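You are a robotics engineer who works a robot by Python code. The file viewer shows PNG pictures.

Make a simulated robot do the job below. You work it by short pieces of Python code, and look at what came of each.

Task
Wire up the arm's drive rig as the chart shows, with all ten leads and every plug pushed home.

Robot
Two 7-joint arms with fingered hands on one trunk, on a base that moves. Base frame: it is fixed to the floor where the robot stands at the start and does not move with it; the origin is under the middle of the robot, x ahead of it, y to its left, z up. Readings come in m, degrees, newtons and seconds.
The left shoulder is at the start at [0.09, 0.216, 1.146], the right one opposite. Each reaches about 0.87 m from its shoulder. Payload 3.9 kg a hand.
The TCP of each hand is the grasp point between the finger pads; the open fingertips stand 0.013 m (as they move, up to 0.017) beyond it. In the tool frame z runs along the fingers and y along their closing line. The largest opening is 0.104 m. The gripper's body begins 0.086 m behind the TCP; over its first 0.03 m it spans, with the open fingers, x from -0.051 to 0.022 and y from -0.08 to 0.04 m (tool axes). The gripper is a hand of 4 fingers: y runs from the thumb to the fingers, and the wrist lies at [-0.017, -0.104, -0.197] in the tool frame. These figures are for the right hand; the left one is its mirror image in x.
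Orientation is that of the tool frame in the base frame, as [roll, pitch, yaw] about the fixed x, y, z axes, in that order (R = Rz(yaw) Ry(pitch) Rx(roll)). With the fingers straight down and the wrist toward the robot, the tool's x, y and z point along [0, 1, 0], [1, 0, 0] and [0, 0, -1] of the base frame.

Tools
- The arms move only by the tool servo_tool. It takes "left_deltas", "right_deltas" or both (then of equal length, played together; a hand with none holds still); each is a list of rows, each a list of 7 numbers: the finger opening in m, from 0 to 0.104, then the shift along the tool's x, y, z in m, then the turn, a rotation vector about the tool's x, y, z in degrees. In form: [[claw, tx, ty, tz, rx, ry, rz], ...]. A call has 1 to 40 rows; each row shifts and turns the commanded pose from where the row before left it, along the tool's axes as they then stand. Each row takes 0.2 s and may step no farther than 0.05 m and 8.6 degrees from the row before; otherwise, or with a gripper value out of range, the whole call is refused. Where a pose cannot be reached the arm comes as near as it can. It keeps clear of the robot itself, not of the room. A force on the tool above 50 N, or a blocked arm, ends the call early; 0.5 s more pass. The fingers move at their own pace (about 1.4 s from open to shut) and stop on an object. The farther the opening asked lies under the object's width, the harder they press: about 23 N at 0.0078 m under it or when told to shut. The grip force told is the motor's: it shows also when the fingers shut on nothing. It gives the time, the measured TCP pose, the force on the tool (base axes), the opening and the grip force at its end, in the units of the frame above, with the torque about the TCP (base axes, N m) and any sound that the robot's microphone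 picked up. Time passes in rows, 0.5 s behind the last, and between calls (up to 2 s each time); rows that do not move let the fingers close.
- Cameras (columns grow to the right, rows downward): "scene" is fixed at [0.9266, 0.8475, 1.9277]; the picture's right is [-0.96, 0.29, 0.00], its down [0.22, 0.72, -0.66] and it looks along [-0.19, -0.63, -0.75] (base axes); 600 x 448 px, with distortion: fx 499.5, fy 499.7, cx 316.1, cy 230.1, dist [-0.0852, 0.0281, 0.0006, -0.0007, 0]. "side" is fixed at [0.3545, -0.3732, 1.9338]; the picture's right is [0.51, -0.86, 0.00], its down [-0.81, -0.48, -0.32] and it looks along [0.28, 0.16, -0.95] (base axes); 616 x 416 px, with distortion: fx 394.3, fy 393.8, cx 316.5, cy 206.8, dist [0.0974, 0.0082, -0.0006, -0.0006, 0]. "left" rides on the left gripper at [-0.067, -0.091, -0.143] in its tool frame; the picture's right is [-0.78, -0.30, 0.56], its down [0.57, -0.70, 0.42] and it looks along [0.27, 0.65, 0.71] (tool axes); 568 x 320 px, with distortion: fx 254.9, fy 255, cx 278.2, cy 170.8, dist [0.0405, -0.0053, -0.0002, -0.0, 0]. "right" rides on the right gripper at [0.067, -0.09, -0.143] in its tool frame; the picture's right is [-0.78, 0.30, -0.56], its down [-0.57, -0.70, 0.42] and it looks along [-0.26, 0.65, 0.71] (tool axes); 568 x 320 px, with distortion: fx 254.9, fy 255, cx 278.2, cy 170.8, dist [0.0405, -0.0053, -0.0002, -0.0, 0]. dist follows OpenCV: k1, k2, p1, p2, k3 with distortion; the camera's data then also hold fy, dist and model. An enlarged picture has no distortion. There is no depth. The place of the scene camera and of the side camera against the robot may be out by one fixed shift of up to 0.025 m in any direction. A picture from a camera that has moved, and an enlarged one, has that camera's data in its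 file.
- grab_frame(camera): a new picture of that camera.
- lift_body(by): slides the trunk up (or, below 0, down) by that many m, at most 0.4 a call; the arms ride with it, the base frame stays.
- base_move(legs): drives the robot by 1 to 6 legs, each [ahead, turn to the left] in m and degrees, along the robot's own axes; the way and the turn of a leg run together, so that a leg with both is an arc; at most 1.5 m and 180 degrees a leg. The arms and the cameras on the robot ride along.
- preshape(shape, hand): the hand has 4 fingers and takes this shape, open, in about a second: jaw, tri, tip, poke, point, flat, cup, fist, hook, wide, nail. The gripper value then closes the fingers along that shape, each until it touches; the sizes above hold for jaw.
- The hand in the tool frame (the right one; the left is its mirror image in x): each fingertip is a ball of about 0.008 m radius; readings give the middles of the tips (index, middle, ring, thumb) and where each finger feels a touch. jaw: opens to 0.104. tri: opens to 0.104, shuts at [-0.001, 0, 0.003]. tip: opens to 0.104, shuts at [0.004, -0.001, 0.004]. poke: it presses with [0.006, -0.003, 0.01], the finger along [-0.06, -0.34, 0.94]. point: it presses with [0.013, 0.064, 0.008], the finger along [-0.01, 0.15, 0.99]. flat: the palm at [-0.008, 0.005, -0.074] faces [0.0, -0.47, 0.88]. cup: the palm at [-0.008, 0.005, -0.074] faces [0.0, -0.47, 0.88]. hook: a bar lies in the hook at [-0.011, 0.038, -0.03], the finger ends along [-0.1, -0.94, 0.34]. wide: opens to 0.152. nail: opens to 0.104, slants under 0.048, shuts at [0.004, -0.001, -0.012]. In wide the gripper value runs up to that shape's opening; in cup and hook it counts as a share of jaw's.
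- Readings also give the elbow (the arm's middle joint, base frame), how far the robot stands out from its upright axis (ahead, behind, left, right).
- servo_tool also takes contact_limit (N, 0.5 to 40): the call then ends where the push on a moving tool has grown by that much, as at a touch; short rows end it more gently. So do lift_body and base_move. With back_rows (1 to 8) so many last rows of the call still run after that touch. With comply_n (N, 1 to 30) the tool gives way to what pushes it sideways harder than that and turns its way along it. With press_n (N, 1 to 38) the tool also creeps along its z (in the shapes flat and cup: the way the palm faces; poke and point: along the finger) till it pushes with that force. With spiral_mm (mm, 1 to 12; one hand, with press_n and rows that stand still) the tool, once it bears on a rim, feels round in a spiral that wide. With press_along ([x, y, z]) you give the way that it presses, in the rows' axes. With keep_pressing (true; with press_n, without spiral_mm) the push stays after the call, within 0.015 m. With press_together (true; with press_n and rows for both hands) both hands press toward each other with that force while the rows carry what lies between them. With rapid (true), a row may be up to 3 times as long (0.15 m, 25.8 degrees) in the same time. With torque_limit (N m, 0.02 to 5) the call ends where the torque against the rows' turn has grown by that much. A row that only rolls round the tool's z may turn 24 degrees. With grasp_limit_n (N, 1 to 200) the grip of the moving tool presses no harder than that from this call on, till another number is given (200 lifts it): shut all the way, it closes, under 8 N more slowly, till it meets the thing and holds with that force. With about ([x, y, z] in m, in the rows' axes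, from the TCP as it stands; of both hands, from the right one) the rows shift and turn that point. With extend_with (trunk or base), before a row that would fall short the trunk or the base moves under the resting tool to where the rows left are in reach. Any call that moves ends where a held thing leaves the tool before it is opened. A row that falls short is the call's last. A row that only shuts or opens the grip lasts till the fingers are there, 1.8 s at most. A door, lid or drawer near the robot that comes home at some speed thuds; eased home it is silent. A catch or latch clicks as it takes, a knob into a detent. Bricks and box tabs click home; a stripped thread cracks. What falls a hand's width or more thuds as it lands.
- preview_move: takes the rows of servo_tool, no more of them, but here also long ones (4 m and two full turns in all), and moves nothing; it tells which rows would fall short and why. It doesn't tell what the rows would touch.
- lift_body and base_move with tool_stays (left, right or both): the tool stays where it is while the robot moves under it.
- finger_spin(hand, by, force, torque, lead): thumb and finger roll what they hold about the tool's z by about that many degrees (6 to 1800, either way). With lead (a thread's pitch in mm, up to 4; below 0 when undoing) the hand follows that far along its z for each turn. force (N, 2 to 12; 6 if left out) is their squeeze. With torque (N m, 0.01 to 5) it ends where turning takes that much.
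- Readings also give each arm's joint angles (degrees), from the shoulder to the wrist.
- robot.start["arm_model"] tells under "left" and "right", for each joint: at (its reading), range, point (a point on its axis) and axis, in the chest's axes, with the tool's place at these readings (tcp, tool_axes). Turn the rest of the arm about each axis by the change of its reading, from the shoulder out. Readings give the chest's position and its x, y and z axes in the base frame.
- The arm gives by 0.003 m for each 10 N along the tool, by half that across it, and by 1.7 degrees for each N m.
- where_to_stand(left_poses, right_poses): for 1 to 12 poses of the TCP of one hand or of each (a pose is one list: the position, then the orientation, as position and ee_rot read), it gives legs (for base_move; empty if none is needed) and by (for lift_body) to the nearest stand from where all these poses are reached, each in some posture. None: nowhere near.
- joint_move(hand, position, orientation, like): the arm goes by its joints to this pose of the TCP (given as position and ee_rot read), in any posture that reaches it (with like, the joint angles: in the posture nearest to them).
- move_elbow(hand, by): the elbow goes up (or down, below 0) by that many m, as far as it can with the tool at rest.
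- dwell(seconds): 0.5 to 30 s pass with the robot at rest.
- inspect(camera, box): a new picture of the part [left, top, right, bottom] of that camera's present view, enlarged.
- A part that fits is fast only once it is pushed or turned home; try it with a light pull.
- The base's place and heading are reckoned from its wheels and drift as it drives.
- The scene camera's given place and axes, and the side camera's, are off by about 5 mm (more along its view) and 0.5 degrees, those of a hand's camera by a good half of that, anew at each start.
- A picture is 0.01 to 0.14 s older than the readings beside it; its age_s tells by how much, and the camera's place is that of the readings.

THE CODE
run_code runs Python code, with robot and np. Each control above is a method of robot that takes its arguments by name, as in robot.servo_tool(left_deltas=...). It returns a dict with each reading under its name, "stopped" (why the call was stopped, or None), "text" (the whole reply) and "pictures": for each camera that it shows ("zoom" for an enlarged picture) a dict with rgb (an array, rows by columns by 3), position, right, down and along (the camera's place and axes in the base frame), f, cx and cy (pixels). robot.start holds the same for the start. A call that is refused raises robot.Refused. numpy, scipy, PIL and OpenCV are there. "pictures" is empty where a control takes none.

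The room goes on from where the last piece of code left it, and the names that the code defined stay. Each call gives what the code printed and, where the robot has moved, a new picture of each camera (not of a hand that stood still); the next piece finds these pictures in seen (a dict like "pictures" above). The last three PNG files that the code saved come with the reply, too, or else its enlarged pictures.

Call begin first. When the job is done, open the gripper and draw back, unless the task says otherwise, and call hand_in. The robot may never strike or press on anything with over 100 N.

Request:
begin()

```text
The code runs in /workdir/runs/start0.
t: 0.0
left_position: [0.6029, -0.0638, 1.1213]
left_ee_rot: [179.9, 0.0, 90.0]
left_ft_force: [0.2, 0.0, 0.7]
left_torque: [0.02, -0.02, 0.01]
left_grip_width: 0.1037
left_grasp_force: 0.0
left_shape: jaw
left_fingertips: [[-0.0124, 0.0593, 0.0028], [0.0108, 0.0599, 0.0036], [0.0351, 0.0603, -0.0001], [0.0005, -0.06, 0.0008]]
left_joint angles: [102.4, 35.9, -62.8, 72.8, -109.6, 88.8, -122.9]
left_elbow: [0.3636, 0.2593, 1.2379]
right_position: [0.388, -0.4664, 1.0976]
right_ee_rot: [-180.0, 0.1, 90.0]
right_ft_force: [0.0, 0.5, 0.0]
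right_torque: [0.02, 0.02, 0.0]
right_grip_width: 0.1037
right_grasp_force: 0.0
right_shape: jaw
right_fingertips: [[0.0118, 0.0591, 0.0032], [-0.0112, 0.0606, 0.0043], [-0.0345, 0.0591, -0.0001], [0.0001, -0.0601, 0.0011]]
right_joint angles: [-16.7, 69.1, 57.4, 129.1, 85.2, -98.6, 18.2]
right_elbow: [0.0349, -0.5004, 1.0433]
trunk travel left (down, up): [-0.575, 0.365]
robot x, y, heading: [0.0006, 0.0005, -0.1]
stands out: [0.681, 0.235, 0.33, 0.567]
chest position: [0.0006, -0.0003, 1.1222]
chest axes: [[1.0, 0.0, -0.0002], [0.0, 1.0, 0.0002], [0.0002, -0.0002, 1.0]]
at 0 s; pictures: scene, right, left, side
```

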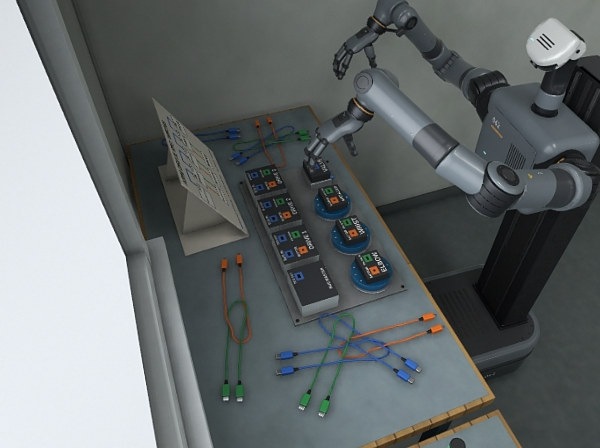

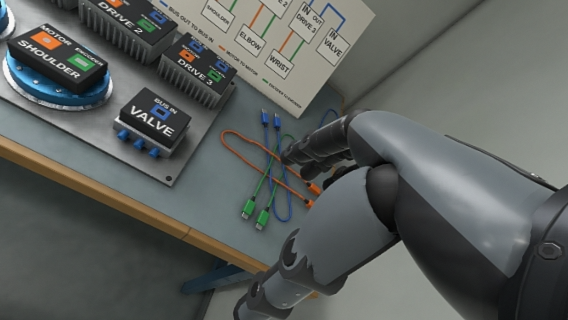

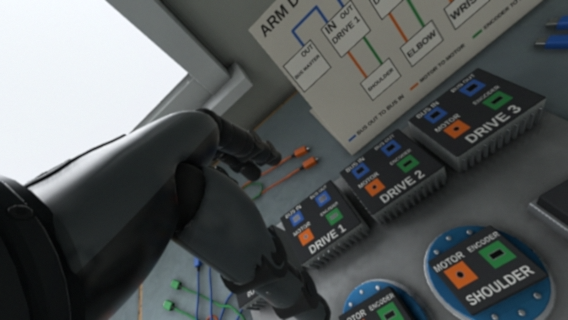

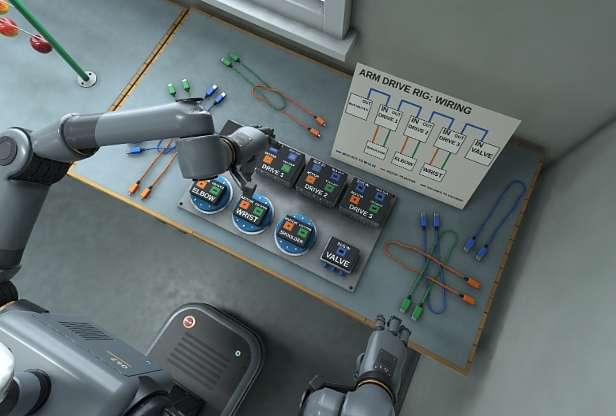

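```python
import cv2, json
from PIL import Image
print(robot.start.keys())
print({k:(v if k!='pictures' else None) for k,v in robot.start.items() if k not in ('text',)})
for k,p in robot.start['pictures'].items():
    print(k,{a:b for a,b in p.items() if a!='rgb'})
r=robot.inspect(camera='side',box=[325,55,530,215]); print(r['text'])
r=robot.inspect(camera='side',box=[370,170,540,330])
r=robot.inspect(camera='side',box=[180,120,400,300])
```

```text
dict_keys(['stopped', 'text', 't', 'left_position', 'left_ee_rot', 'left_ft_force', 'left_torque', 'left_grip_width', 'left_grasp_force', 'left_shape', 'left_fingertips', 'left_joint angles', 'left_elbow', 'right_position', 'right_ee_rot', 'right_ft_force', 'right_torque', 'right_grip_width', 'right_grasp_force', 'right_shape', 'right_fingertips', 'right_joint angles', 'right_elbow', 'trunk travel left (down, up)', 'robot x, y, heading', 'stands out', 'chest position', 'chest axes', 'pictures', 'arm_model'])
{'stopped': None, 't': 0.0, 'left_position': [0.6029, -0.0638, 1.1213], 'left_ee_rot': [179.9, 0.0, 90.0], 'left_ft_force': [0.2, 0.0, 0.7], 'left_torque': [0.02, -0.02, 0.01], 'left_grip_width': 0.1037, 'left_grasp_force': 0.0, 'left_shape': 'jaw', 'left_fingertips': [[-0.0124, 0.0593, 0.0028], [0.0108, 0.0599, 0.0036], [0.0351, 0.0603, -0.0001], [0.0005, -0.06, 0.0008]], 'left_joint angles': [102.4, 35.9, -62.8, 72.8, -109.6, 88.8, -122.9], 'left_elbow': [0.3636, 0.2593, 1.2379], 'right_position': [0.388, -0.4664, 1.0976], 'right_ee_rot': [-180.0, 0.1, 90.0], 'right_ft_force': [0.0, 0.5, 0.0], 'right_torque': [0.02, 0.02, 0.0], 'right_grip_width': 0.1037, 'right_grasp_force': 0.0, 'right_shape': 'jaw', 'right_fingertips': [[0.0118, 0.0591, 0.0032], [-0.0112, 0.0606, 0.0043], [-0.0345, 0.0591, -0.0001], [0.0001, -0.0601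, 0.0011]], 'right_joint angles': [-16.7, 69.1, 57.4, 129.1, 85.2, -98.6, 18.2], 'right_elbow': [0.0349, -0.5004, 1.0433], 'trunk travel left (down, up)': [-0.575, 0.365], 'robot x, y, heading': [0.0006, 0.0005, -0.1], 'stands out': [0.681, 0.235, 0.33, 0.567], 'chest position': [0.0006, -0.0003, 1.1222], 'chest axes': [[1.0, 0.0, -0.0002], [0.0, 1.0, 0.0002], [0.0002, -0.0002, 1.0]], 'pictures': None, 'arm_model': {'left': {'at': [102.39, 35.91, -62.81, 72.78, -109.57, 88.84, -122.95], 'range': [[-66.0, 170.0], [-23.0, 147.0], [-147.0, 147.0], [2.0, 144.0], [-164.0, 164.0], [-115.0, 115.0], [-172.0, 172.0]], 'point': [[0.0698, 0.1537, 0.0001], [0.0899, 0.2159, 0.0239], [0.1701, 0.2373, 0.049], [0.3627, 0.2587, 0.1145], [0.4362, 0.1827, 0.1546], [0.4984, -0.0452, 0.1957], [0.5315, -0.0452, 0.1517]], 'axis': [[0.0, -0.9554, -0.2954], [-0.2148, -0.2885, 0.9331], [-0.925, -0.2466, -0.2892], [0.3343, -0.1662, -0.9277], [-0.4465, 0.8389, -0.3112], [0.67, 0.544, 0.5051], [-0.602, -0.0001, 0.7985]], 'slides': [False, False, False, False, False, False, False], 'tcp': [0.6029, -0.062, -0.0009], 'tool_axes': [[-0.0002, 1.0, -0.0001], [1.0, 0.0002, 0.0002], [0.0002, -0.0001, -1.0]]}, 'right': {'at': [-16.66, 69.05, 57.37, 129.08, 85.17, -98.62, 18.17], 'range': [[-66.0, 170.0], [-23.0, 147.0], [-147.0, 147.0], [2.0, 144.0], [-164.0, 164.0], [-115.0, 115.0], [-172.0, 172.0]], 'point': [[0.0698, -0.1534, 0.0001], [0.0639, -0.2226, 0.0009], [0.0486, -0.303, -0.0279], [0.0338, -0.501, -0.077], [0.1149, -0.4955, 0.0015], [0.2832, -0.4825, 0.1719], [0.3163, -0.4825, 0.128]], 'axis': [[0.0, -0.9553, 0.2957], [-0.9581, 0.0847, 0.2737], [-0.177, -0.9263, -0.3327], [-0.6854, -0.1266, 0.7171], [0.6599, 0.3084, 0.6852], [0.249, -0.9501, 0.1878], [0.602, -0.0001, -0.7985]], 'slides': [False, False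, False, False, False, False, False], 'tcp': [0.3877, -0.4657, -0.0246], 'tool_axes': [[0.0, 1.0, -0.0001], [1.0, 0.0, 0.0002], [0.0002, -0.0001, -1.0]]}}}
scene {'position': array([0.9266, 0.8475, 1.9277]), 'right': array([-0.9564,  0.2921,  0.    ]), 'down': array([ 0.2196,  0.719 , -0.6595]), 'along': array([-0.1926, -0.6307, -0.7517]), 'f': 499.5, 'cx': 316.1, 'cy': 230.1, 'fy': 499.7, 'dist': array([-0.0852,  0.0281,  0.0006, -0.0007,  0.    ]), 'model': 'radial', 'age_s': 0.024}
right {'position': array([ 0.2973, -0.4007,  1.2401]), 'right': array([ 0.2959, -0.7765,  0.5563]), 'down': array([-0.7014, -0.572 , -0.4252]), 'along': array([ 0.6484, -0.2644, -0.7139]), 'f': 254.9, 'cx': 278.2, 'cy': 170.8, 'fy': 255.0, 'dist': array([ 0.0405, -0.0053, -0.0002, -0.    ,  0.    ]), 'model': 'radial', 'age_s': 0.038}
left {'position': array([ 0.5127, -0.1297,  1.2631]), 'right': array([-0.2974, -0.7751, -0.5575]), 'down': array([-0.7007,  0.5738, -0.424 ]), 'along': array([ 0.6485,  0.2645, -0.7138]), 'f': 254.9, 'cx': 278.2, 'cy': 170.8, 'fy': 255.0, 'dist': array([ 0.0405, -0.0053, -0.0002, -0.    ,  0.    ]), 'model': 'radial', 'age_s': 0.021}
side {'position': array([ 0.3545, -0.3732,  1.9338]), 'right': array([ 0.5101, -0.8601,  0.    ]), 'down': array([-0.8149, -0.4833, -0.3198]), 'along': array([ 0.2751,  0.1631, -0.9475]), 'f': 394.3, 'cx': 316.5, 'cy': 206.8, 'fy': 393.8, 'dist': array([ 0.0974,  0.0082, -0.0006, -0.0006,  0.    ]), 'model': 'radial', 'age_s': 0.024}
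2.64 times; it has an f, cx and cy of its own
at 0 s; pictures: 002_zoom.png, 003_zoom.png, 004_zoom.png
```

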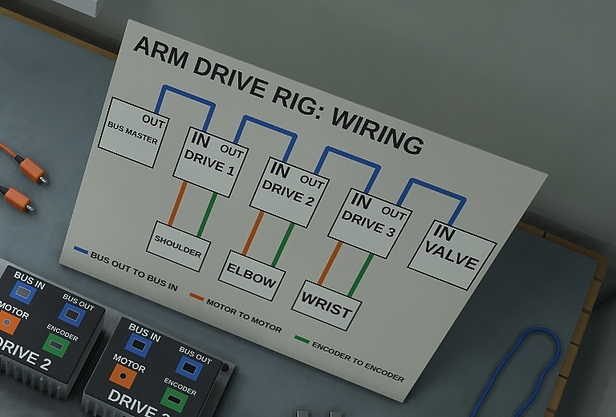

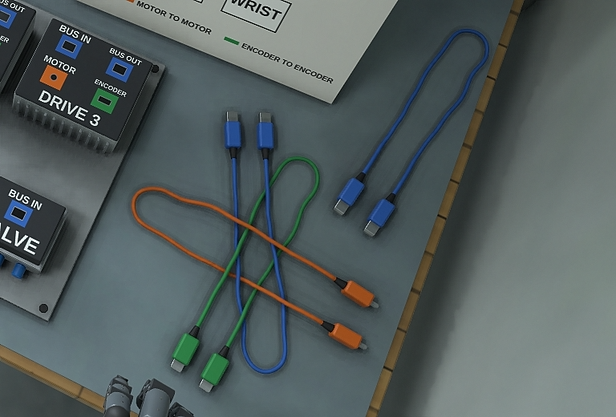

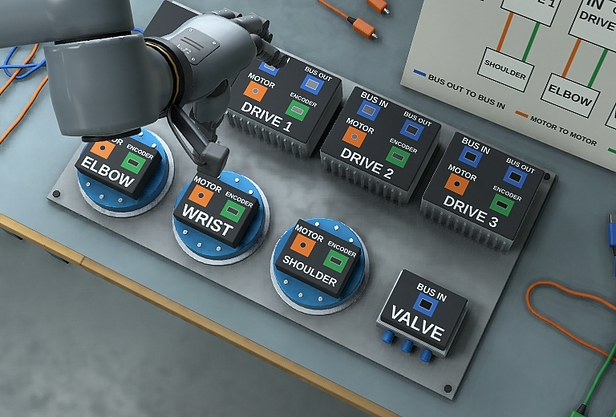

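```python
r=robot.inspect(camera='side',box=[395,265,495,330])
r=robot.inspect(camera='side',box=[310,160,400,230])
r=robot.inspect(camera='scene',box=[260,300,450,430])
```

```text
at 0 s; pictures: 005_zoom.png, 006_zoom.png, 007_zoom.png
```

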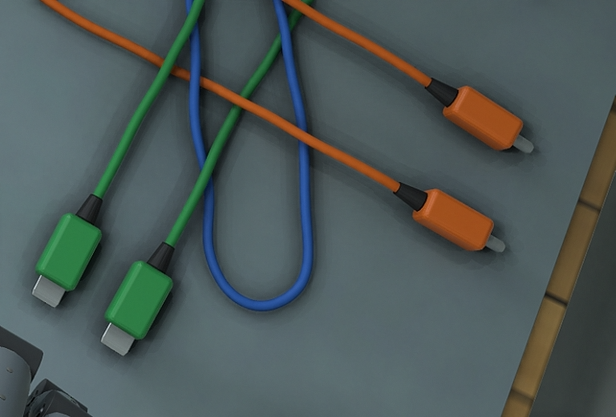

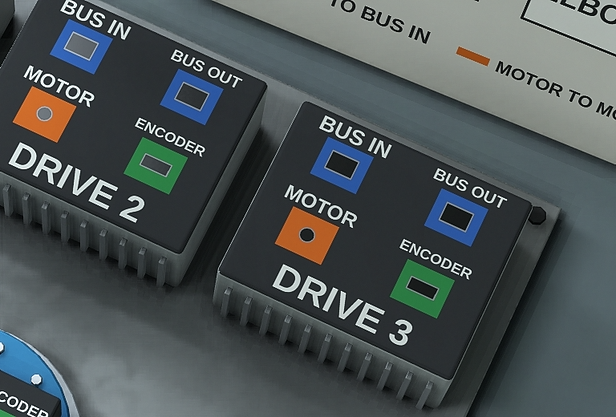

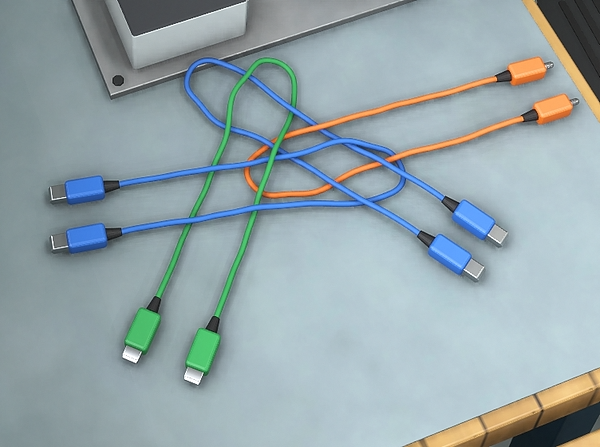

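```python
r=robot.inspect(camera='left',box=[400,60,560,170])
r=robot.inspect(camera='right',box=[210,100,340,240])
r=robot.inspect(camera='scene',box=[200,240,350,420])
```

```text
at 0 s; pictures: 008_zoom.png, 009_zoom.png, 010_zoom.png
```

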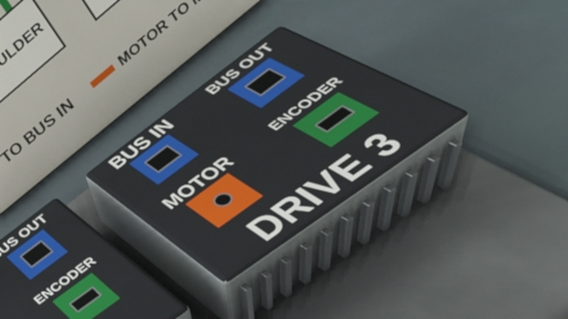

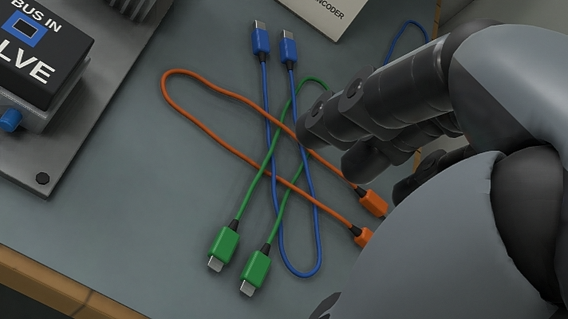

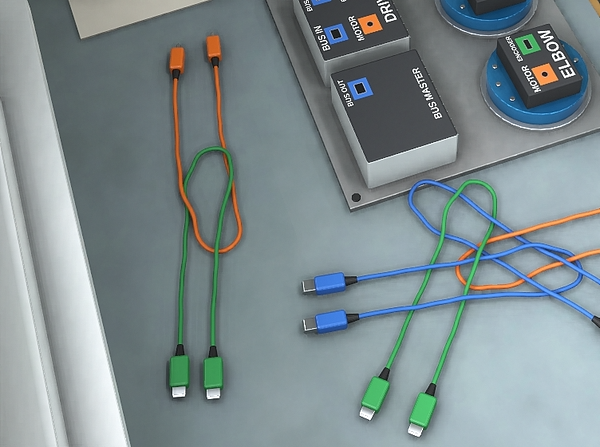

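```python
import time
from scipy.spatial.transform import Rotation as Rot
from scipy.optimize import least_squares
np.set_printoptions(precision=4,suppress=True,linewidth=160)
def Kof(p): return np.array([[p['f'],0,p['cx']],[0,p.get('fy',p['f']),p['cy']],[0,0,1.]])
def Dof(p): return np.array(p['dist'],float) if p.get('dist') is not None else np.zeros(5)
def Rc(p): return np.array([p['right'],p['down'],p['along']],float)
def ray(p,uv):
    u=cv2.undistortPoints(np.array([[uv]],float),Kof(p),Dof(p))[0,0]
    d=Rc(p).T@np.array([u[0],u[1],1.]); return np.array(p['position'],float),d/np.linalg.norm(d)
def proj(p,X):
    X=np.atleast_2d(np.array(X,float)); Y=(X-p['position'])@Rc(p).T
    uv,_=cv2.projectPoints(Y,np.zeros(3),np.zeros(3),Kof(p),Dof(p)); uv=uv[:,0]
    return uv[0] if len(uv)==1 else uv
def onz(p,uv,z):
    o,d=ray(p,uv); return o+d*(z-o[2])/d[2]
def tri(obs):
    A=np.zeros((3,3));b=np.zeros(3);rs=[]
    for p,uv in obs:
        o,d=ray(p,uv);M=np.eye(3)-np.outer(d,d);A+=M;b+=M@o;rs.append((o,M))
    X=np.linalg.solve(A,b)
    return X,[round(float(np.linalg.norm(M@(X-o))),4) for o,M in rs]
def zoom(cam,box): return robot.inspect(camera=cam,box=[int(round(b)) for b in box])['pictures']['zoom']
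P0=robot.start['pictures']
z1=zoom('side',[310,160,400,230]); z2=zoom('left',[400,60,560,170]); z3=zoom('right',[210,100,340,240]); z4=zoom('side',[395,265,495,330])
print({a:b for a,b in z1.items() if a!='rgb'})
print('D3 motor',tri([(z1,(306,234)),(z2,(222,200)),(P0['right'],(187,55))]))
print('D3 motor',tri([(z1,(306,234)),(z2,(222,200))]))
print('D3 enc',tri([(z1,(421,288)),(z2,(334,119))]))
print('D3 in',tri([(z1,(341,165)),(z2,(163,160))]))
print('D3 out',tri([(z1,(456,215)),(z2,(265,81))]))
print('green',tri([(z4,(68,250)),(z3,(224,243))]))
print('green2',tri([(z4,(139,298)),(z3,(256,267))]))
```

```text
{'position': array([ 0.3545, -0.3732,  1.9338]), 'right': array([ 0.5101, -0.8601,  0.    ]), 'down': array([-0.8149, -0.4833, -0.3198]), 'along': array([ 0.2751,  0.1631, -0.9475]), 'f': 2349.1, 'cx': 79.6, 'cy': 278.5, 'age_s': 0.024}
D3 motor (array([ 0.7323, -0.2685,  0.8725]), [0.0064, 0.0066, 0.0037])
D3 motor (array([ 0.7405, -0.2722,  0.8522]), [0.0043, 0.0043])
D3 enc (array([ 0.7425, -0.3337,  0.8569]), [0.0046, 0.0046])
D3 in (array([ 0.7824, -0.2696,  0.8504]), [0.0038, 0.0038])
D3 out (array([ 0.7846, -0.3311,  0.8568]), [0.0045, 0.0045])
green (array([ 0.5651, -0.5344,  0.8047]), [0.0011, 0.0011])
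green2 (array([ 0.5624, -0.5707,  0.8053]), [0.0006, 0.0006])
at 0 s; pictures: 012_zoom.png, 013_zoom.png, 014_zoom.png
```

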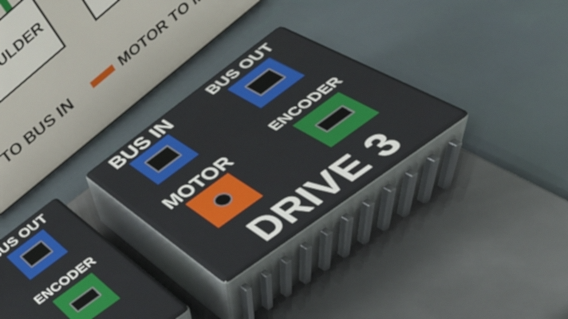

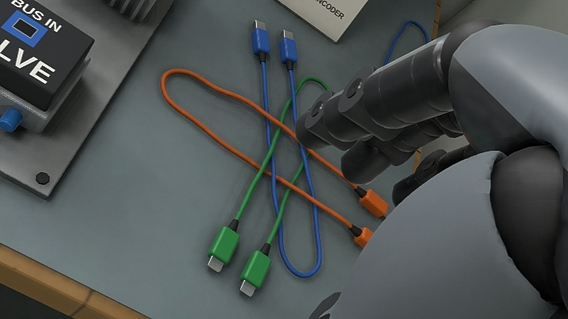

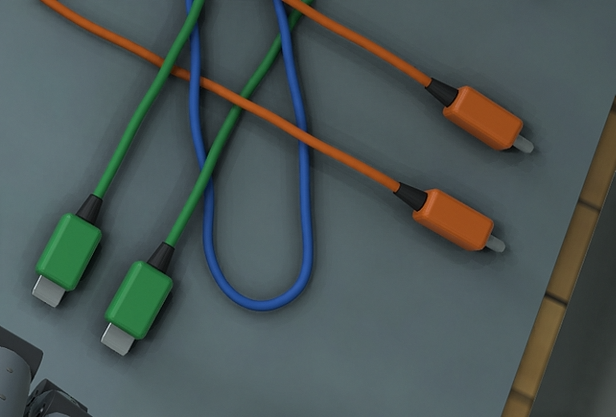

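```python
AM=robot.start['arm_model']
S=dict(robot.start); LOG=[]
def upd(r):
    for k,v in r.items():
        if k!='pictures': S[k]=v
    S['pics']=r.get('pictures') or {}
    return r
def E2R(e): return Rot.from_euler('xyz',e,degrees=True).as_matrix()
def R2E(R): return Rot.from_matrix(R).as_euler('xyz',degrees=True)
def pose(h): return np.array(S[h+'_position'],float),E2R(S[h+'_ee_rot'])
def rv(v,deg=True): return Rot.from_rotvec(np.array(v,float),degrees=deg).as_matrix()
def fk_chest(h,q,full=False):
    m=AM[h];R=np.eye(3);t=np.zeros(3);pts=[];axs=[]
    for i in range(7):
        a=np.array(m['axis'][i]);a=a/np.linalg.norm(a);p=np.array(m['point'][i])
        pts.append(R@p+t);axs.append(R@a)
        th=np.radians(q[i]-m['at'][i]);K=np.array([[0,-a[2],a[1]],[a[2],0,-a[0]],[-a[1],a[0],0]])
        Ri=np.eye(3)+np.sin(th)*K+(1-np.cos(th))*K@K
        t=R@(p-Ri@p)+t;R=R@Ri
    P=R@np.array(m['tcp'])+t;RR=R@np.array(m['tool_axes']).T
    return (P,RR,np.array(pts),np.array(axs)) if full else (P,RR)
def chest(): return np.array(S['chest position']),np.array(S['chest axes']).T
def fk(h,q,ch=None):
    c,C=ch or chest();P,R=fk_chest(h,q);return c+C@P,C@R
for h in('left','right'): print(fk(h,S[h+'_joint angles'])[0],pose(h)[0])
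for sh in ['tri','nail','poke','tip']:
    r=upd(robot.preshape(shape=sh,hand='right')); print(sh,r['right_fingertips'],r['right_grip_width'])
print(r['text'])
for w in (0.05,0.03,0.018):
    r=upd(robot.servo_tool(right_deltas=[[w,0,0,0,0,0,0]])); print(w,r['right_fingertips'],r['right_grip_width'],r['right_position'])
print(r['text'])
```

```text
[ 0.6035 -0.0626  1.1213] [ 0.6029 -0.0638  1.1213]
[ 0.3883 -0.4658  1.0976] [ 0.388  -0.4664  1.0976]
tri [[0.0118, 0.0591, 0.0032], [-0.0112, 0.0606, 0.0043], [-0.0299, -0.0073, -0.0519], [0.0001, -0.0601, 0.0011]] 0.1039
nail [[0.0125, 0.0583, 0.0031], [-0.0113, -0.0023, -0.0426], [-0.0302, -0.0064, -0.0547], [0.0001, -0.0601, 0.0011]] 0.0979
poke [[0.0059, -0.0073, -0.0004], [-0.0114, -0.0024, -0.0437], [-0.0307, -0.0068, -0.0501], [0.0169, 0.0017, -0.0329]] 0.0
tip [[0.0118, 0.0555, 0.004], [-0.0115, -0.0042, -0.0455], [-0.0302, -0.0065, -0.0544], [0.0008, -0.0567, 0.0022]] 0.0976
t: 4.3
left_position: [0.6028, -0.0638, 1.1213]
left_ee_rot: [179.9, 0.0, 90.0]
left_ft_force: [0.4, -0.2, -0.4]
left_torque: [0.0, 0.0, 0.0]
left_grip_width: 0.1037
left_grasp_force: 0.2
left_shape: jaw
left_fingertips: [[-0.0124, 0.0593, 0.0028], [0.0108, 0.0599, 0.0036], [0.0351, 0.0603, -0.0001], [0.0005, -0.06, 0.0008]]
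left_joint angles: [102.4, 35.9, -62.8, 72.8, -109.6, 88.8, -122.9]
left_elbow: [0.3636, 0.2593, 1.2379]
right_position: [0.388, -0.4664, 1.0976]
right_ee_rot: [-180.0, 0.1, 90.0]
right_ft_force: [-0.4, -0.3, 0.8]
right_torque: [0.01, -0.01, -0.01]
right_grip_width: 0.0976
right_grasp_force: 0.1
right_shape: tip
right_fingertips: [[0.0118, 0.0555, 0.004], [-0.0115, -0.0042, -0.0455], [-0.0302, -0.0065, -0.0544], [0.0008, -0.0567, 0.0022]]
right_joint angles: [-16.7, 69.1, 57.4, 129.1, 85.2, -98.6, 18.2]
right_elbow: [0.0349, -0.5004, 1.0433]
trunk travel left (down, up): [-0.575, 0.365]
robot x, y, heading: [0.0006, 0.0005, -0.1]
stands out: [0.681, 0.235, 0.33, 0.567]
chest position: [0.0006, -0.0003, 1.1222]
chest axes: [[1.0, 0.0, -0.0001], [0.0, 1.0, 0.0002], [0.0001, -0.0002, 1.0]]
0.05 [[0.0095, 0.0321, 0.0043], [-0.011, -0.0036, -0.0443], [-0.0304, -0.0069, -0.0531], [0.0003, -0.0341, 0.0024]] 0.0498 [0.388, -0.4664, 1.0976]
0.03 [[0.009, 0.0204, 0.004], [-0.0116, -0.0043, -0.0462], [-0.0298, -0.0063, -0.0536], [-0.0004, -0.0232, 0.002]] 0.0307 [0.388, -0.4664, 1.0976]
0.018 [[0.0073, 0.0137, 0.0035], [-0.0113, -0.0027, -0.0476], [-0.0304, -0.0062, -0.0545], [0.0003, -0.014, 0.0021]] 0.02 [0.388, -0.4664, 1.0976]
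t: 8.1
left_position: [0.6028, -0.0638, 1.1213]
left_ee_rot: [179.9, 0.0, 90.0]
left_ft_force: [0.0, -0.9, 0.6]
left_mean force: [-0.1, 0.17, -0.12]
left_torque: [0.0, -0.01, 0.01]
left_grip_width: 0.1037
left_grasp_force: 0.2
left_shape: jaw
left_fingertips: [[-0.0124, 0.0593, 0.0028], [0.0108, 0.0599, 0.0036], [0.0351, 0.0603, -0.0001], [0.0005, -0.06, 0.0008]]
left_joint angles: [102.4, 35.9, -62.8, 72.8, -109.6, 88.8, -122.9]
left_elbow: [0.3636, 0.2593, 1.2379]
right_position: [0.388, -0.4664, 1.0976]
right_ee_rot: [-180.0, 0.1, 90.0]
right_ft_force: [0.0, 0.3, 0.0]
right_mean force: [0.14, 0.2, 0.01]
right_torque: [0.0, 0.0, -0.04]
right_grip_width: 0.02
right_grasp_force: 0.0
right_shape: tip
right_fingertips: [[0.0073, 0.0137, 0.0035], [-0.0113, -0.0027, -0.0476], [-0.0304, -0.0062, -0.0545], [0.0003, -0.014, 0.0021]]
right_joint angles: [-16.7, 69.1, 57.4, 129.1, 85.2, -98.6, 18.2]
right_elbow: [0.0349, -0.5004, 1.0433]
right joints allow a turn about the tool's z of: [80.0, -100.0]
trunk travel left (down, up): [-0.575, 0.365]
robot x, y, heading: [0.0006, 0.0005, -0.1]
stands out: [0.681, 0.235, 0.33, 0.567]
chest position: [0.0006, -0.0003, 1.1222]
chest axes: [[1.0, 0.0, -0.0001], [0.0, 1.0, 0.0002], [0.0001, -0.0002, 1.0]]
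at 8 s; pictures: scene, right, side
```

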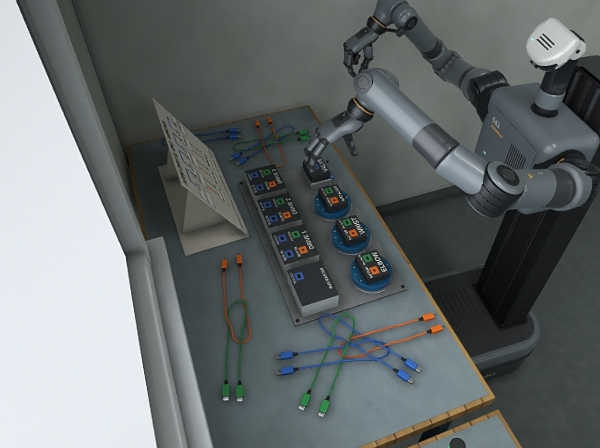

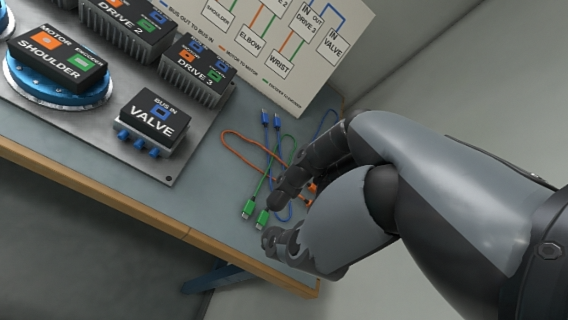

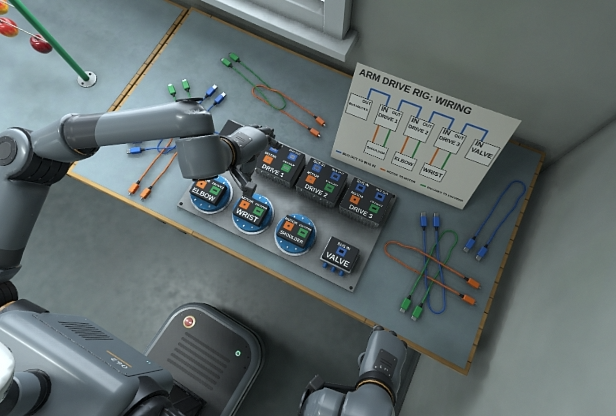

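```python
GW={'left':0.104,'right':0.02}
def mkrows(p0,R0,way,w,step=0.03,astep=7.0):
    """way: list of (p,R[,w])"""
    rows=[];p=np.array(p0,float);R=R0.copy()
    for wp in way:
        p1=np.array(wp[0],float);R1=wp[1]; ww=wp[2] if len(wp)>2 else w
        v=Rot.from_matrix(R.T@R1).as_rotvec(degrees=True)
        n=max(1,int(np.ceil(np.linalg.norm(p1-p)/step-1e-9)),int(np.ceil(np.linalg.norm(v)/astep-1e-9)))
        dp=(p1-p)/n;dv=v/n;dR=rv(dv)
        for i in range(n):
            rows.append([float(ww)]+[float(x) for x in R.T@dp]+[float(x) for x in dv]);R=R@dR
        p=p1;R=R1.copy()
    return rows
def brief(h,r=None):
    s=f"{h} p={S[h+'_position']} e={S[h+'_ee_rot']} F={S[h+'_ft_force']} w={S[h+'_grip_width']} g={S[h+'_grasp_force']} q={S[h+'_joint angles']}"
    if r is not None:
        if r.get('stopped'): s+=f" STOPPED:{r['stopped']}"
        known=('t','left_','right_','trunk travel','robot x','stands out','chest','right joints','left joints')
        ex=[l for l in r['text'].split('\n') if l.strip() and not l.startswith(('t:',)+known[1:])]
        if ex: s+=' | '+' | '.join(ex)
    print(s)
def servo(h,rows,quiet=False,**kw):
    r=None
    for i in range(0,len(rows),40):
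        r=upd(robot.servo_tool(**{h+'_deltas':rows[i:i+40]},**kw))
        if r.get('stopped'): break
    GW[h]=rows[-1][0]
    if not quiet or r.get('stopped'): brief(h,r)
    return r
def path(h,way,w=None,step=0.03,astep=7.0,quiet=False,**kw):
    p,R=pose(h); w=GW[h] if w is None else w
    return servo(h,mkrows(p,R,way,w,step,astep),quiet,**kw)
def go(h,p,R=None,w=None,**kw):
    return path(h,[(p,pose(h)[1] if R is None else R)],w,**kw)
def prev(h,way):
    p,R=pose(h)
    rows=mkrows(p,R,way,GW[h],10,170)
    r=robot.preview_move(**{h+'_deltas':rows}); print('preview:',r['text']); return r
RD=E2R([180,0,90])
def Rz(a): return rv([0,0,a])
prev('left',[([0.5,0.40,1.15],RD)])
```

```text
preview: every row is in reach
left fingertips at the last pose, as now bent (base frame): [[0.559, 0.39, 1.147], [0.56, 0.413, 1.146], [0.56, 0.437, 1.15], [0.44, 0.402, 1.149]]
at 8 s; pictures: scene, side
```

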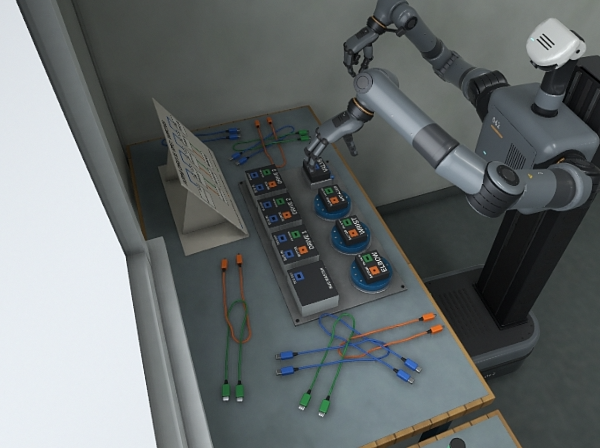

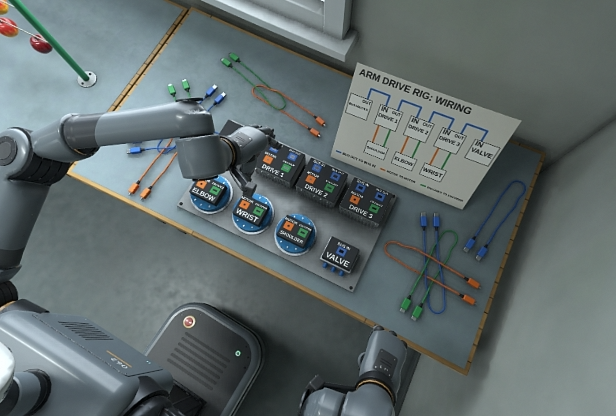

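```python
upd(robot.preshape(shape='tip',hand='left'))
CAL={'left':[],'right':[]}
def grab(c): return robot.grab_frame(camera=c)['pictures'][c]
def calshot(h):
    p=grab(h); CAL[h].append((p,pose(h))); return p
go('left',[0.55,-0.05,1.10],RD,w=0.03); calshot('left')
go('left',[0.55,0.15,1.10],RD); calshot('left')
go('left',[0.45,0.40,1.12],RD); calshot('left')
print({a:b for a,b in CAL['left'][-1][0].items() if a!='rgb'}, pose('left'))
```

```text
left p=[0.5508, -0.0491, 1.0979] e=[179.8, 0.1, 90.0] F=[1.0, -0.1, -0.6] w=0.0533 g=0.2 q=[99.8, 42.3, -62.6, 88.6, -108.8, 91.1, -114.2]
left p=[0.5497, 0.1498, 1.1033] e=[-179.8, -0.1, 90.0] F=[0.0, -0.2, 0.5] w=0.0309 g=0.1 q=[86.1, 76.4, -55.3, 104.3, -99.3, 83.7, -131.6]
left p=[0.4487, 0.3996, 1.119] e=[-179.9, 0.2, 89.8] F=[-0.9, 0.1, -0.1] w=0.0309 g=0.0 q=[107.4, 126.1, -89.4, 110.6, -75.6, 70.0, -172.9]
{'position': array([0.3594, 0.333 , 1.2623]), 'right': array([-0.3008, -0.7746, -0.5563]), 'down': array([-0.6996,  0.5756, -0.4233]), 'along': array([ 0.6482,  0.2618, -0.7151]), 'f': 254.9, 'cx': 278.2, 'cy': 170.8, 'fy': 255.0, 'dist': array([ 0.0405, -0.0053, -0.0002, -0.    ,  0.    ]), 'model': 'radial', 'age_s': 0.02} (array([0.4487, 0.3996, 1.119 ]), array([[ 0.0035,  1.    , -0.0018],
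       [ 1.    , -0.0035, -0.0035],
       [-0.0035, -0.0017, -1.    ]]))
at 15 s; pictures: scene, left, side
```

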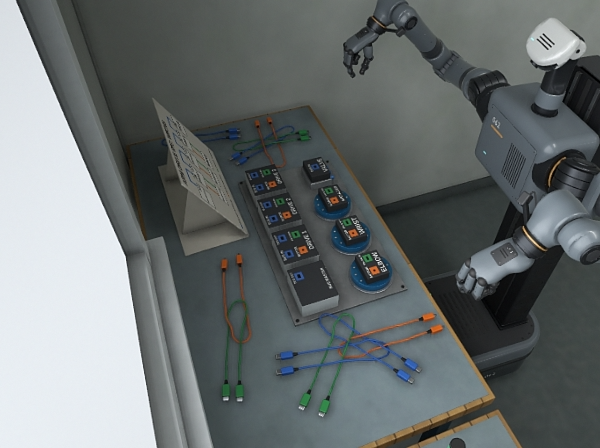

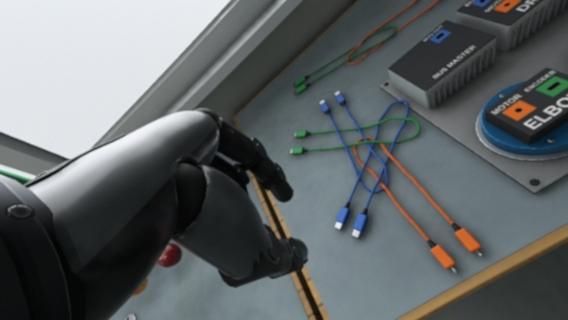

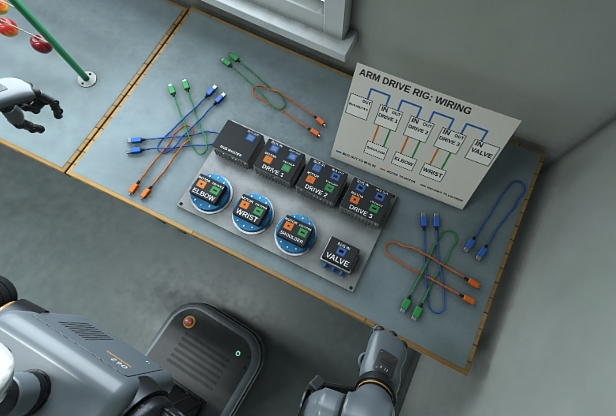

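```python
def save(name,img): Image.fromarray(np.ascontiguousarray(img)).save(name)
def ortho(pics,x0,x1,y0,y1,z,res=0.001):
    xs=np.arange(x1,x0,-res);ys=np.arange(y1,y0,-res)
    X,Y=np.meshgrid(xs,ys,indexing='ij');Pw=np.stack([X,Y,np.full_like(X,z)],-1).reshape(-1,3)
    out=np.zeros((len(xs),len(ys),3),np.uint8)
    for p in pics:
        Yc=(Pw-p['position'])@Rc(p).T
        x=Yc[:,0]/Yc[:,2];y=Yc[:,1]/Yc[:,2];D=Dof(p);r2=x*x+y*y;k=1+D[0]*r2+D[1]*r2*r2
        xd=x*k+2*D[2]*x*y+D[3]*(r2+2*x*x);yd=y*k+D[2]*(r2+2*y*y)+2*D[3]*x*y
        K=Kof(p);u=(K[0,0]*xd+K[0,2]).reshape(X.shape).astype(np.float32);v=(K[1,1]*yd+K[1,2]).reshape(X.shape).astype(np.float32)
        H,W=p['rgb'].shape[:2];m=(u>=1)&(u<W-2)&(v>=1)&(v<H-2)&(Yc[:,2].reshape(X.shape)>0)
        im=cv2.remap(p['rgb'],u,v,cv2.INTER_LINEAR);out[m]=im[m]
    return out
def grid(img,x1,y1,res,st=0.1):
    img=img.copy();H,W=img.shape[:2]
    for x in np.arange(np.floor(x1/st)*st,x1-H*res,-st):
        r=int(round((x1-x)/res));cv2.line(img,(0,r),(8,r),(255,255,0),1);cv2.putText(img,f'{x:.2f}',(10,r+4),0,0.4,(255,255,0),1)
        for y in np.arange(np.floor(y1/st)*st,y1-W*res,-st):
            c=int(round((y1-y)/res));cv2.drawMarker(img,(c,r),(255,255,0),0,5,1)
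    for y in np.arange(np.floor(y1/st)*st,y1-W*res,-st):
        c=int(round((y1-y)/res));cv2.putText(img,f'{y:.2f}',(c-16,12),0,0.4,(255,255,0),1)
    return img
zs=[zoom('side',[x,y,x+206,y+139]) for x in (90,240,380) for y in (20,130,240)]
save('map.png',grid(ortho(zs,0.40,1.15,-0.85,0.60,0.805),1.15,0.60,0.001))
save('a.png',zoom('side',[110,65,250,210])['rgb'])
```

```text
at 15 s; pictures: map.png, a.png
```

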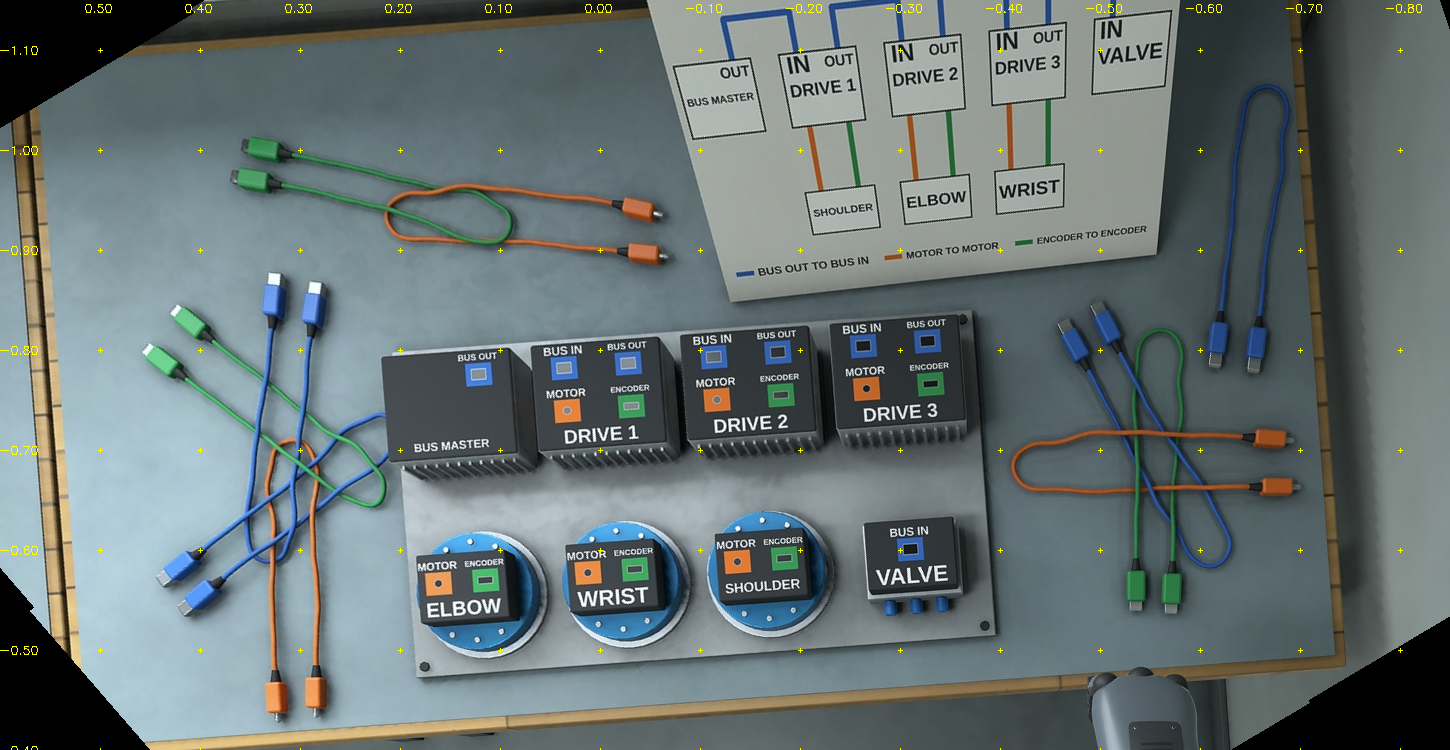

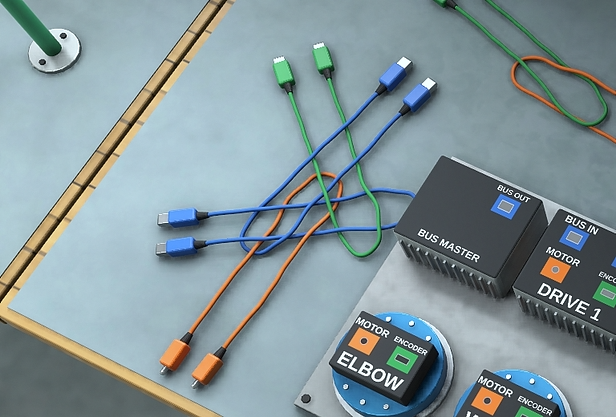

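```python
SIDE0=grab('side');SCENE0=grab('scene')
mp={'M_out':(478,374,'b'),'D1_in':(564,368,'b'),'D1_out':(628,363,'b'),'D1_mot':(567,410,'o'),'D1_enc':(631,406,'g'),
'D2_in':(714,357,'b'),'D2_out':(777,352,'b'),'D2_mot':(717,399,'o'),'D2_enc':(780,395,'g'),
'D3_in':(863,346,'b'),'D3_out':(927,341,'b'),'D3_mot':(866,388,'o'),'D3_enc':(930,384,'g'),
'EL_mot':(438,583,'o'),'EL_enc':(485,580,'g'),'WR_mot':(588,572,'o'),'WR_enc':(635,569,'g'),'SH_mot':(737,561,'o'),'SH_enc':(784,558,'g'),'V_in':(910,549,'b')}
SOCK={};SCOL={}
for k,(c,r_,col) in mp.items():
    X=np.array([1.15-r_*0.001,0.60-c*0.001,0.805]);SOCK[k]=onz(SIDE0,proj(SIDE0,X),0.853);SCOL[k]=col
def cmask(rgb,col,smin=90,vmin=40):
    hsv=cv2.cvtColor(rgb,cv2.COLOR_RGB2HSV);H,Sa,V=hsv[...,0],hsv[...,1],hsv[...,2]
    lo,hi={'b':(104,125),'o':(3,20),'g':(50,85)}[col]
    return ((H>=lo)&(H<=hi)&(Sa>smin)&(V>vmin)).astype(np.uint8)
def zoomat(cam,p,X,half,maxz=6):
    uv=proj(p,X);d=(np.array(X)-p['position'])@p['along'];H,W=p['rgb'].shape[:2]
    hy=max(half*p['f']/d,H/maxz/2);hx=hy*W/H
    if d<0.02 or not(0<=uv[0]<W and 0<=uv[1]<H): return None
    hy=min(hy,H/2);hx=min(hx,W/2)
    cx=min(max(uv[0],hx),W-hx);cy=min(max(uv[1],hy),H-hy)
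    return zoom(cam,[cx-hx,cy-hy,cx+hx,cy+hy])
def detsock(z,X,col,tol=0.015):
    """centre of coloured square on the plane z=X[2]; returns pixel"""
    res=0.0002;hw=0.035
    im=ortho([z],X[0]-hw,X[0]+hw,X[1]-hw,X[1]+hw,X[2],res)
    m=cmask(im,col);m=cv2.morphologyEx(m,cv2.MORPH_OPEN,np.ones((3,3)))
    cs,_=cv2.findContours(m,cv2.RETR_EXTERNAL,cv2.CHAIN_APPROX_NONE);best=None
    for c in cs:
        hull=cv2.convexHull(c);A=cv2.contourArea(hull)*res*res
        if not(0.00035<A<0.0008):continue
        (cx,cy),(w,h),ang=cv2.minAreaRect(hull)
        if A/(w*h*res*res)<0.88 or cv2.contourArea(c)*res*res/A<0.93:continue
        M=cv2.moments(hull);cx,cy=M['m10']/M['m00'],M['m01']/M['m00']
        Y=np.array([X[0]+hw-cy*res,X[1]+hw-cx*res,X[2]]);d=np.linalg.norm(Y-X)
        if d<tol and(best is None or d<best[0]):best=(d,Y,(w*res,h*res,ang))
    if best is None:return None
    return proj(z,best[1]),best[1],best[2]
OBS=[]
def collect(cam,tol=0.02,p=None):
    p=p or grab(cam);n=0;out=[]
    for k,X in SOCK.items():
        z=zoomat(cam,p,X,0.04)
        if z is None:continue
        d=detsock(z,X,SCOL[k],tol)
        if d is None:continue
        o,dr=ray(z,d[0]);dc=Rc(z)@dr
        OBS.append(dict(cam=cam,k=k,pos=np.array(z['position']),Rc=Rc(z),xy=dc[:2]/dc[2],dims=d[2],t=S['t']));out.append((k,d[1]-X,d[2]))
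    return out
for cam in('side','scene','right','left'):
    o=collect(cam,0.03);print(cam,len(o))
    for x in o:print('  ',x[0],x[1],np.round(x[2],4))
```

```text
side 20
   M_out [ 0.     -0.0005  0.    ] [ 0.0232  0.0263 85.8151]
   D1_in [ 0.0003 -0.0001  0.    ] [ 0.0232  0.0262 85.8151]
   D1_out [-0. -0.  0.] [ 0.0232  0.0264 85.7636]
   D1_mot [-0.0005 -0.0002  0.    ] [ 0.0229  0.0259 85.7636]
   D1_enc [ 0.0002 -0.0002  0.    ] [ 0.0229  0.0261 85.7636]
   D2_in [0.0003 0.0003 0.    ] [ 0.0232  0.0262 85.7109]
   D2_out [-0.     -0.0006  0.    ] [ 0.0232  0.0263 85.7636]
   D2_mot [-0.0005  0.0002  0.    ] [ 0.023   0.0259 85.8151]
   D2_enc [ 0.0002 -0.0008  0.    ] [ 0.0229  0.026  85.8151]
   D3_in [ 0.0003 -0.0003  0.    ] [ 0.0232  0.0262 85.8151]
   D3_out [ 0.     -0.0004  0.    ] [ 0.0232  0.0263 85.7636]
   D3_mot [-0.0005 -0.0004  0.    ] [ 0.0229  0.0259 85.8151]
   D3_enc [ 0.0002 -0.0004  0.    ] [ 0.0229  0.026  85.9623]
   EL_mot [-0.0004 -0.0004  0.    ] [ 0.0227  0.0257 85.7636]
   EL_enc [ 0.0001 -0.0004  0.    ] [ 0.0227  0.0258 85.7109]
   WR_mot [-0.0004  0.0001  0.    ] [ 0.0227  0.0257 85.7636]
   WR_enc [0.     0.0001 0.    ] [ 0.0228  0.0258 85.8404]
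   SH_mot [-0.0005 -0.0003  0.    ] [ 0.0228  0.0258 85.7636]
   SH_enc [-0.     -0.0004  0.    ] [ 0.0228  0.0258 85.8151]
   V_in [ 0.0002 -0.0003  0.    ] [ 0.023   0.0259 85.8554]
scene 20
   M_out [-0.0159 -0.013   0.    ] [ 0.0226  0.0259 86.3478]
   D1_in [-0.0162 -0.0114  0.    ] [ 0.0226  0.0259 86.1859]
   D1_out [-0.0169 -0.0104  0.    ] [ 0.0227  0.0261 86.0817]
   D1_mot [-0.0166 -0.011   0.    ] [ 0.0227  0.0259 86.1859]
   D1_enc [-0.0162 -0.0102  0.    ] [ 0.0224  0.0257 86.1859]
   D2_in [-0.0172 -0.0086  0.    ] [ 0.0227  0.0259 86.4237]
   D2_out [-0.0179 -0.0084  0.    ] [ 0.0227  0.0262 86.1859]
   D2_mot [-0.0175 -0.0081  0.    ] [ 0.0228  0.0261 86.3086]
   D2_enc [-0.0172 -0.008   0.    ] [ 0.0225  0.0258 86.2686]
   D3_in [-0.018  -0.0064  0.    ] [ 0.0228  0.0261 86.236 ]
   D3_out [-0.0189 -0.0048  0.    ] [ 0.0228  0.0263 86.2483]
   D3_mot [-0.0183 -0.0058  0.    ] [ 0.0228  0.0263 86.0548]
   D3_enc [-0.018  -0.0043  0.    ] [ 0.0225  0.026  86.4237]
   EL_mot [-0.0142 -0.011   0.    ] [ 0.0225  0.0255 86.3322]
   EL_enc [-0.0141 -0.0103  0.    ] [ 0.0223  0.0252 86.3785]
   WR_mot [-0.0149 -0.0082  0.    ] [ 0.0227  0.0259 86.1859]
   WR_enc [-0.0146 -0.0075  0.    ] [ 0.0224  0.0255 86.0995]
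   SH_mot [-0.0156 -0.006   0.    ] [ 0.0229  0.0261 86.2686]
   SH_enc [-0.0154 -0.0053  0.    ] [ 0.0225  0.0256 86.2483]
   V_in [-0.0155 -0.0024  0.    ] [ 0.0229  0.026  86.4237]
right 9
   D2_out [0.0157 0.0163 0.    ] [ 0.0242  0.0272 86.0817]
   D2_enc [0.0138 0.0161 0.    ] [ 0.0238  0.0269 86.0091]
   D3_in [0.0159 0.0123 0.    ] [ 0.0243  0.0269 85.9144]
   D3_out [0.0154 0.0091 0.    ] [ 0.0243  0.0271 85.9144]
   D3_mot [0.013  0.0121 0.    ] [ 0.0244  0.027  85.9144]
   D3_enc [0.0135 0.0088 0.    ] [ 0.0239  0.0269 85.8404]
   SH_mot [0.0051 0.0191 0.    ] [ 0.0238  0.0268 85.9144]
   SH_enc [0.0056 0.0165 0.    ] [ 0.0235  0.0266 85.8151]
   V_in [0.0058 0.0101 0.    ] [ 0.0237  0.0266 86.0091]
left 4
   M_out [ 0.0017 -0.0184  0.    ] [ 0.0237  0.0266 86.0548]
   D1_mot [-0.0008 -0.02    0.    ] [ 0.0236  0.0263 86.0548]
   EL_mot [-0.0045 -0.0164  0.    ] [ 0.0231  0.0262 86.1494]
   EL_enc [-0.0042 -0.0177  0.    ] [ 0.0229  0.026  86.1345]
at 15 s; pictures: 102_zoom.png, 103_zoom.png, 104_zoom.png
```

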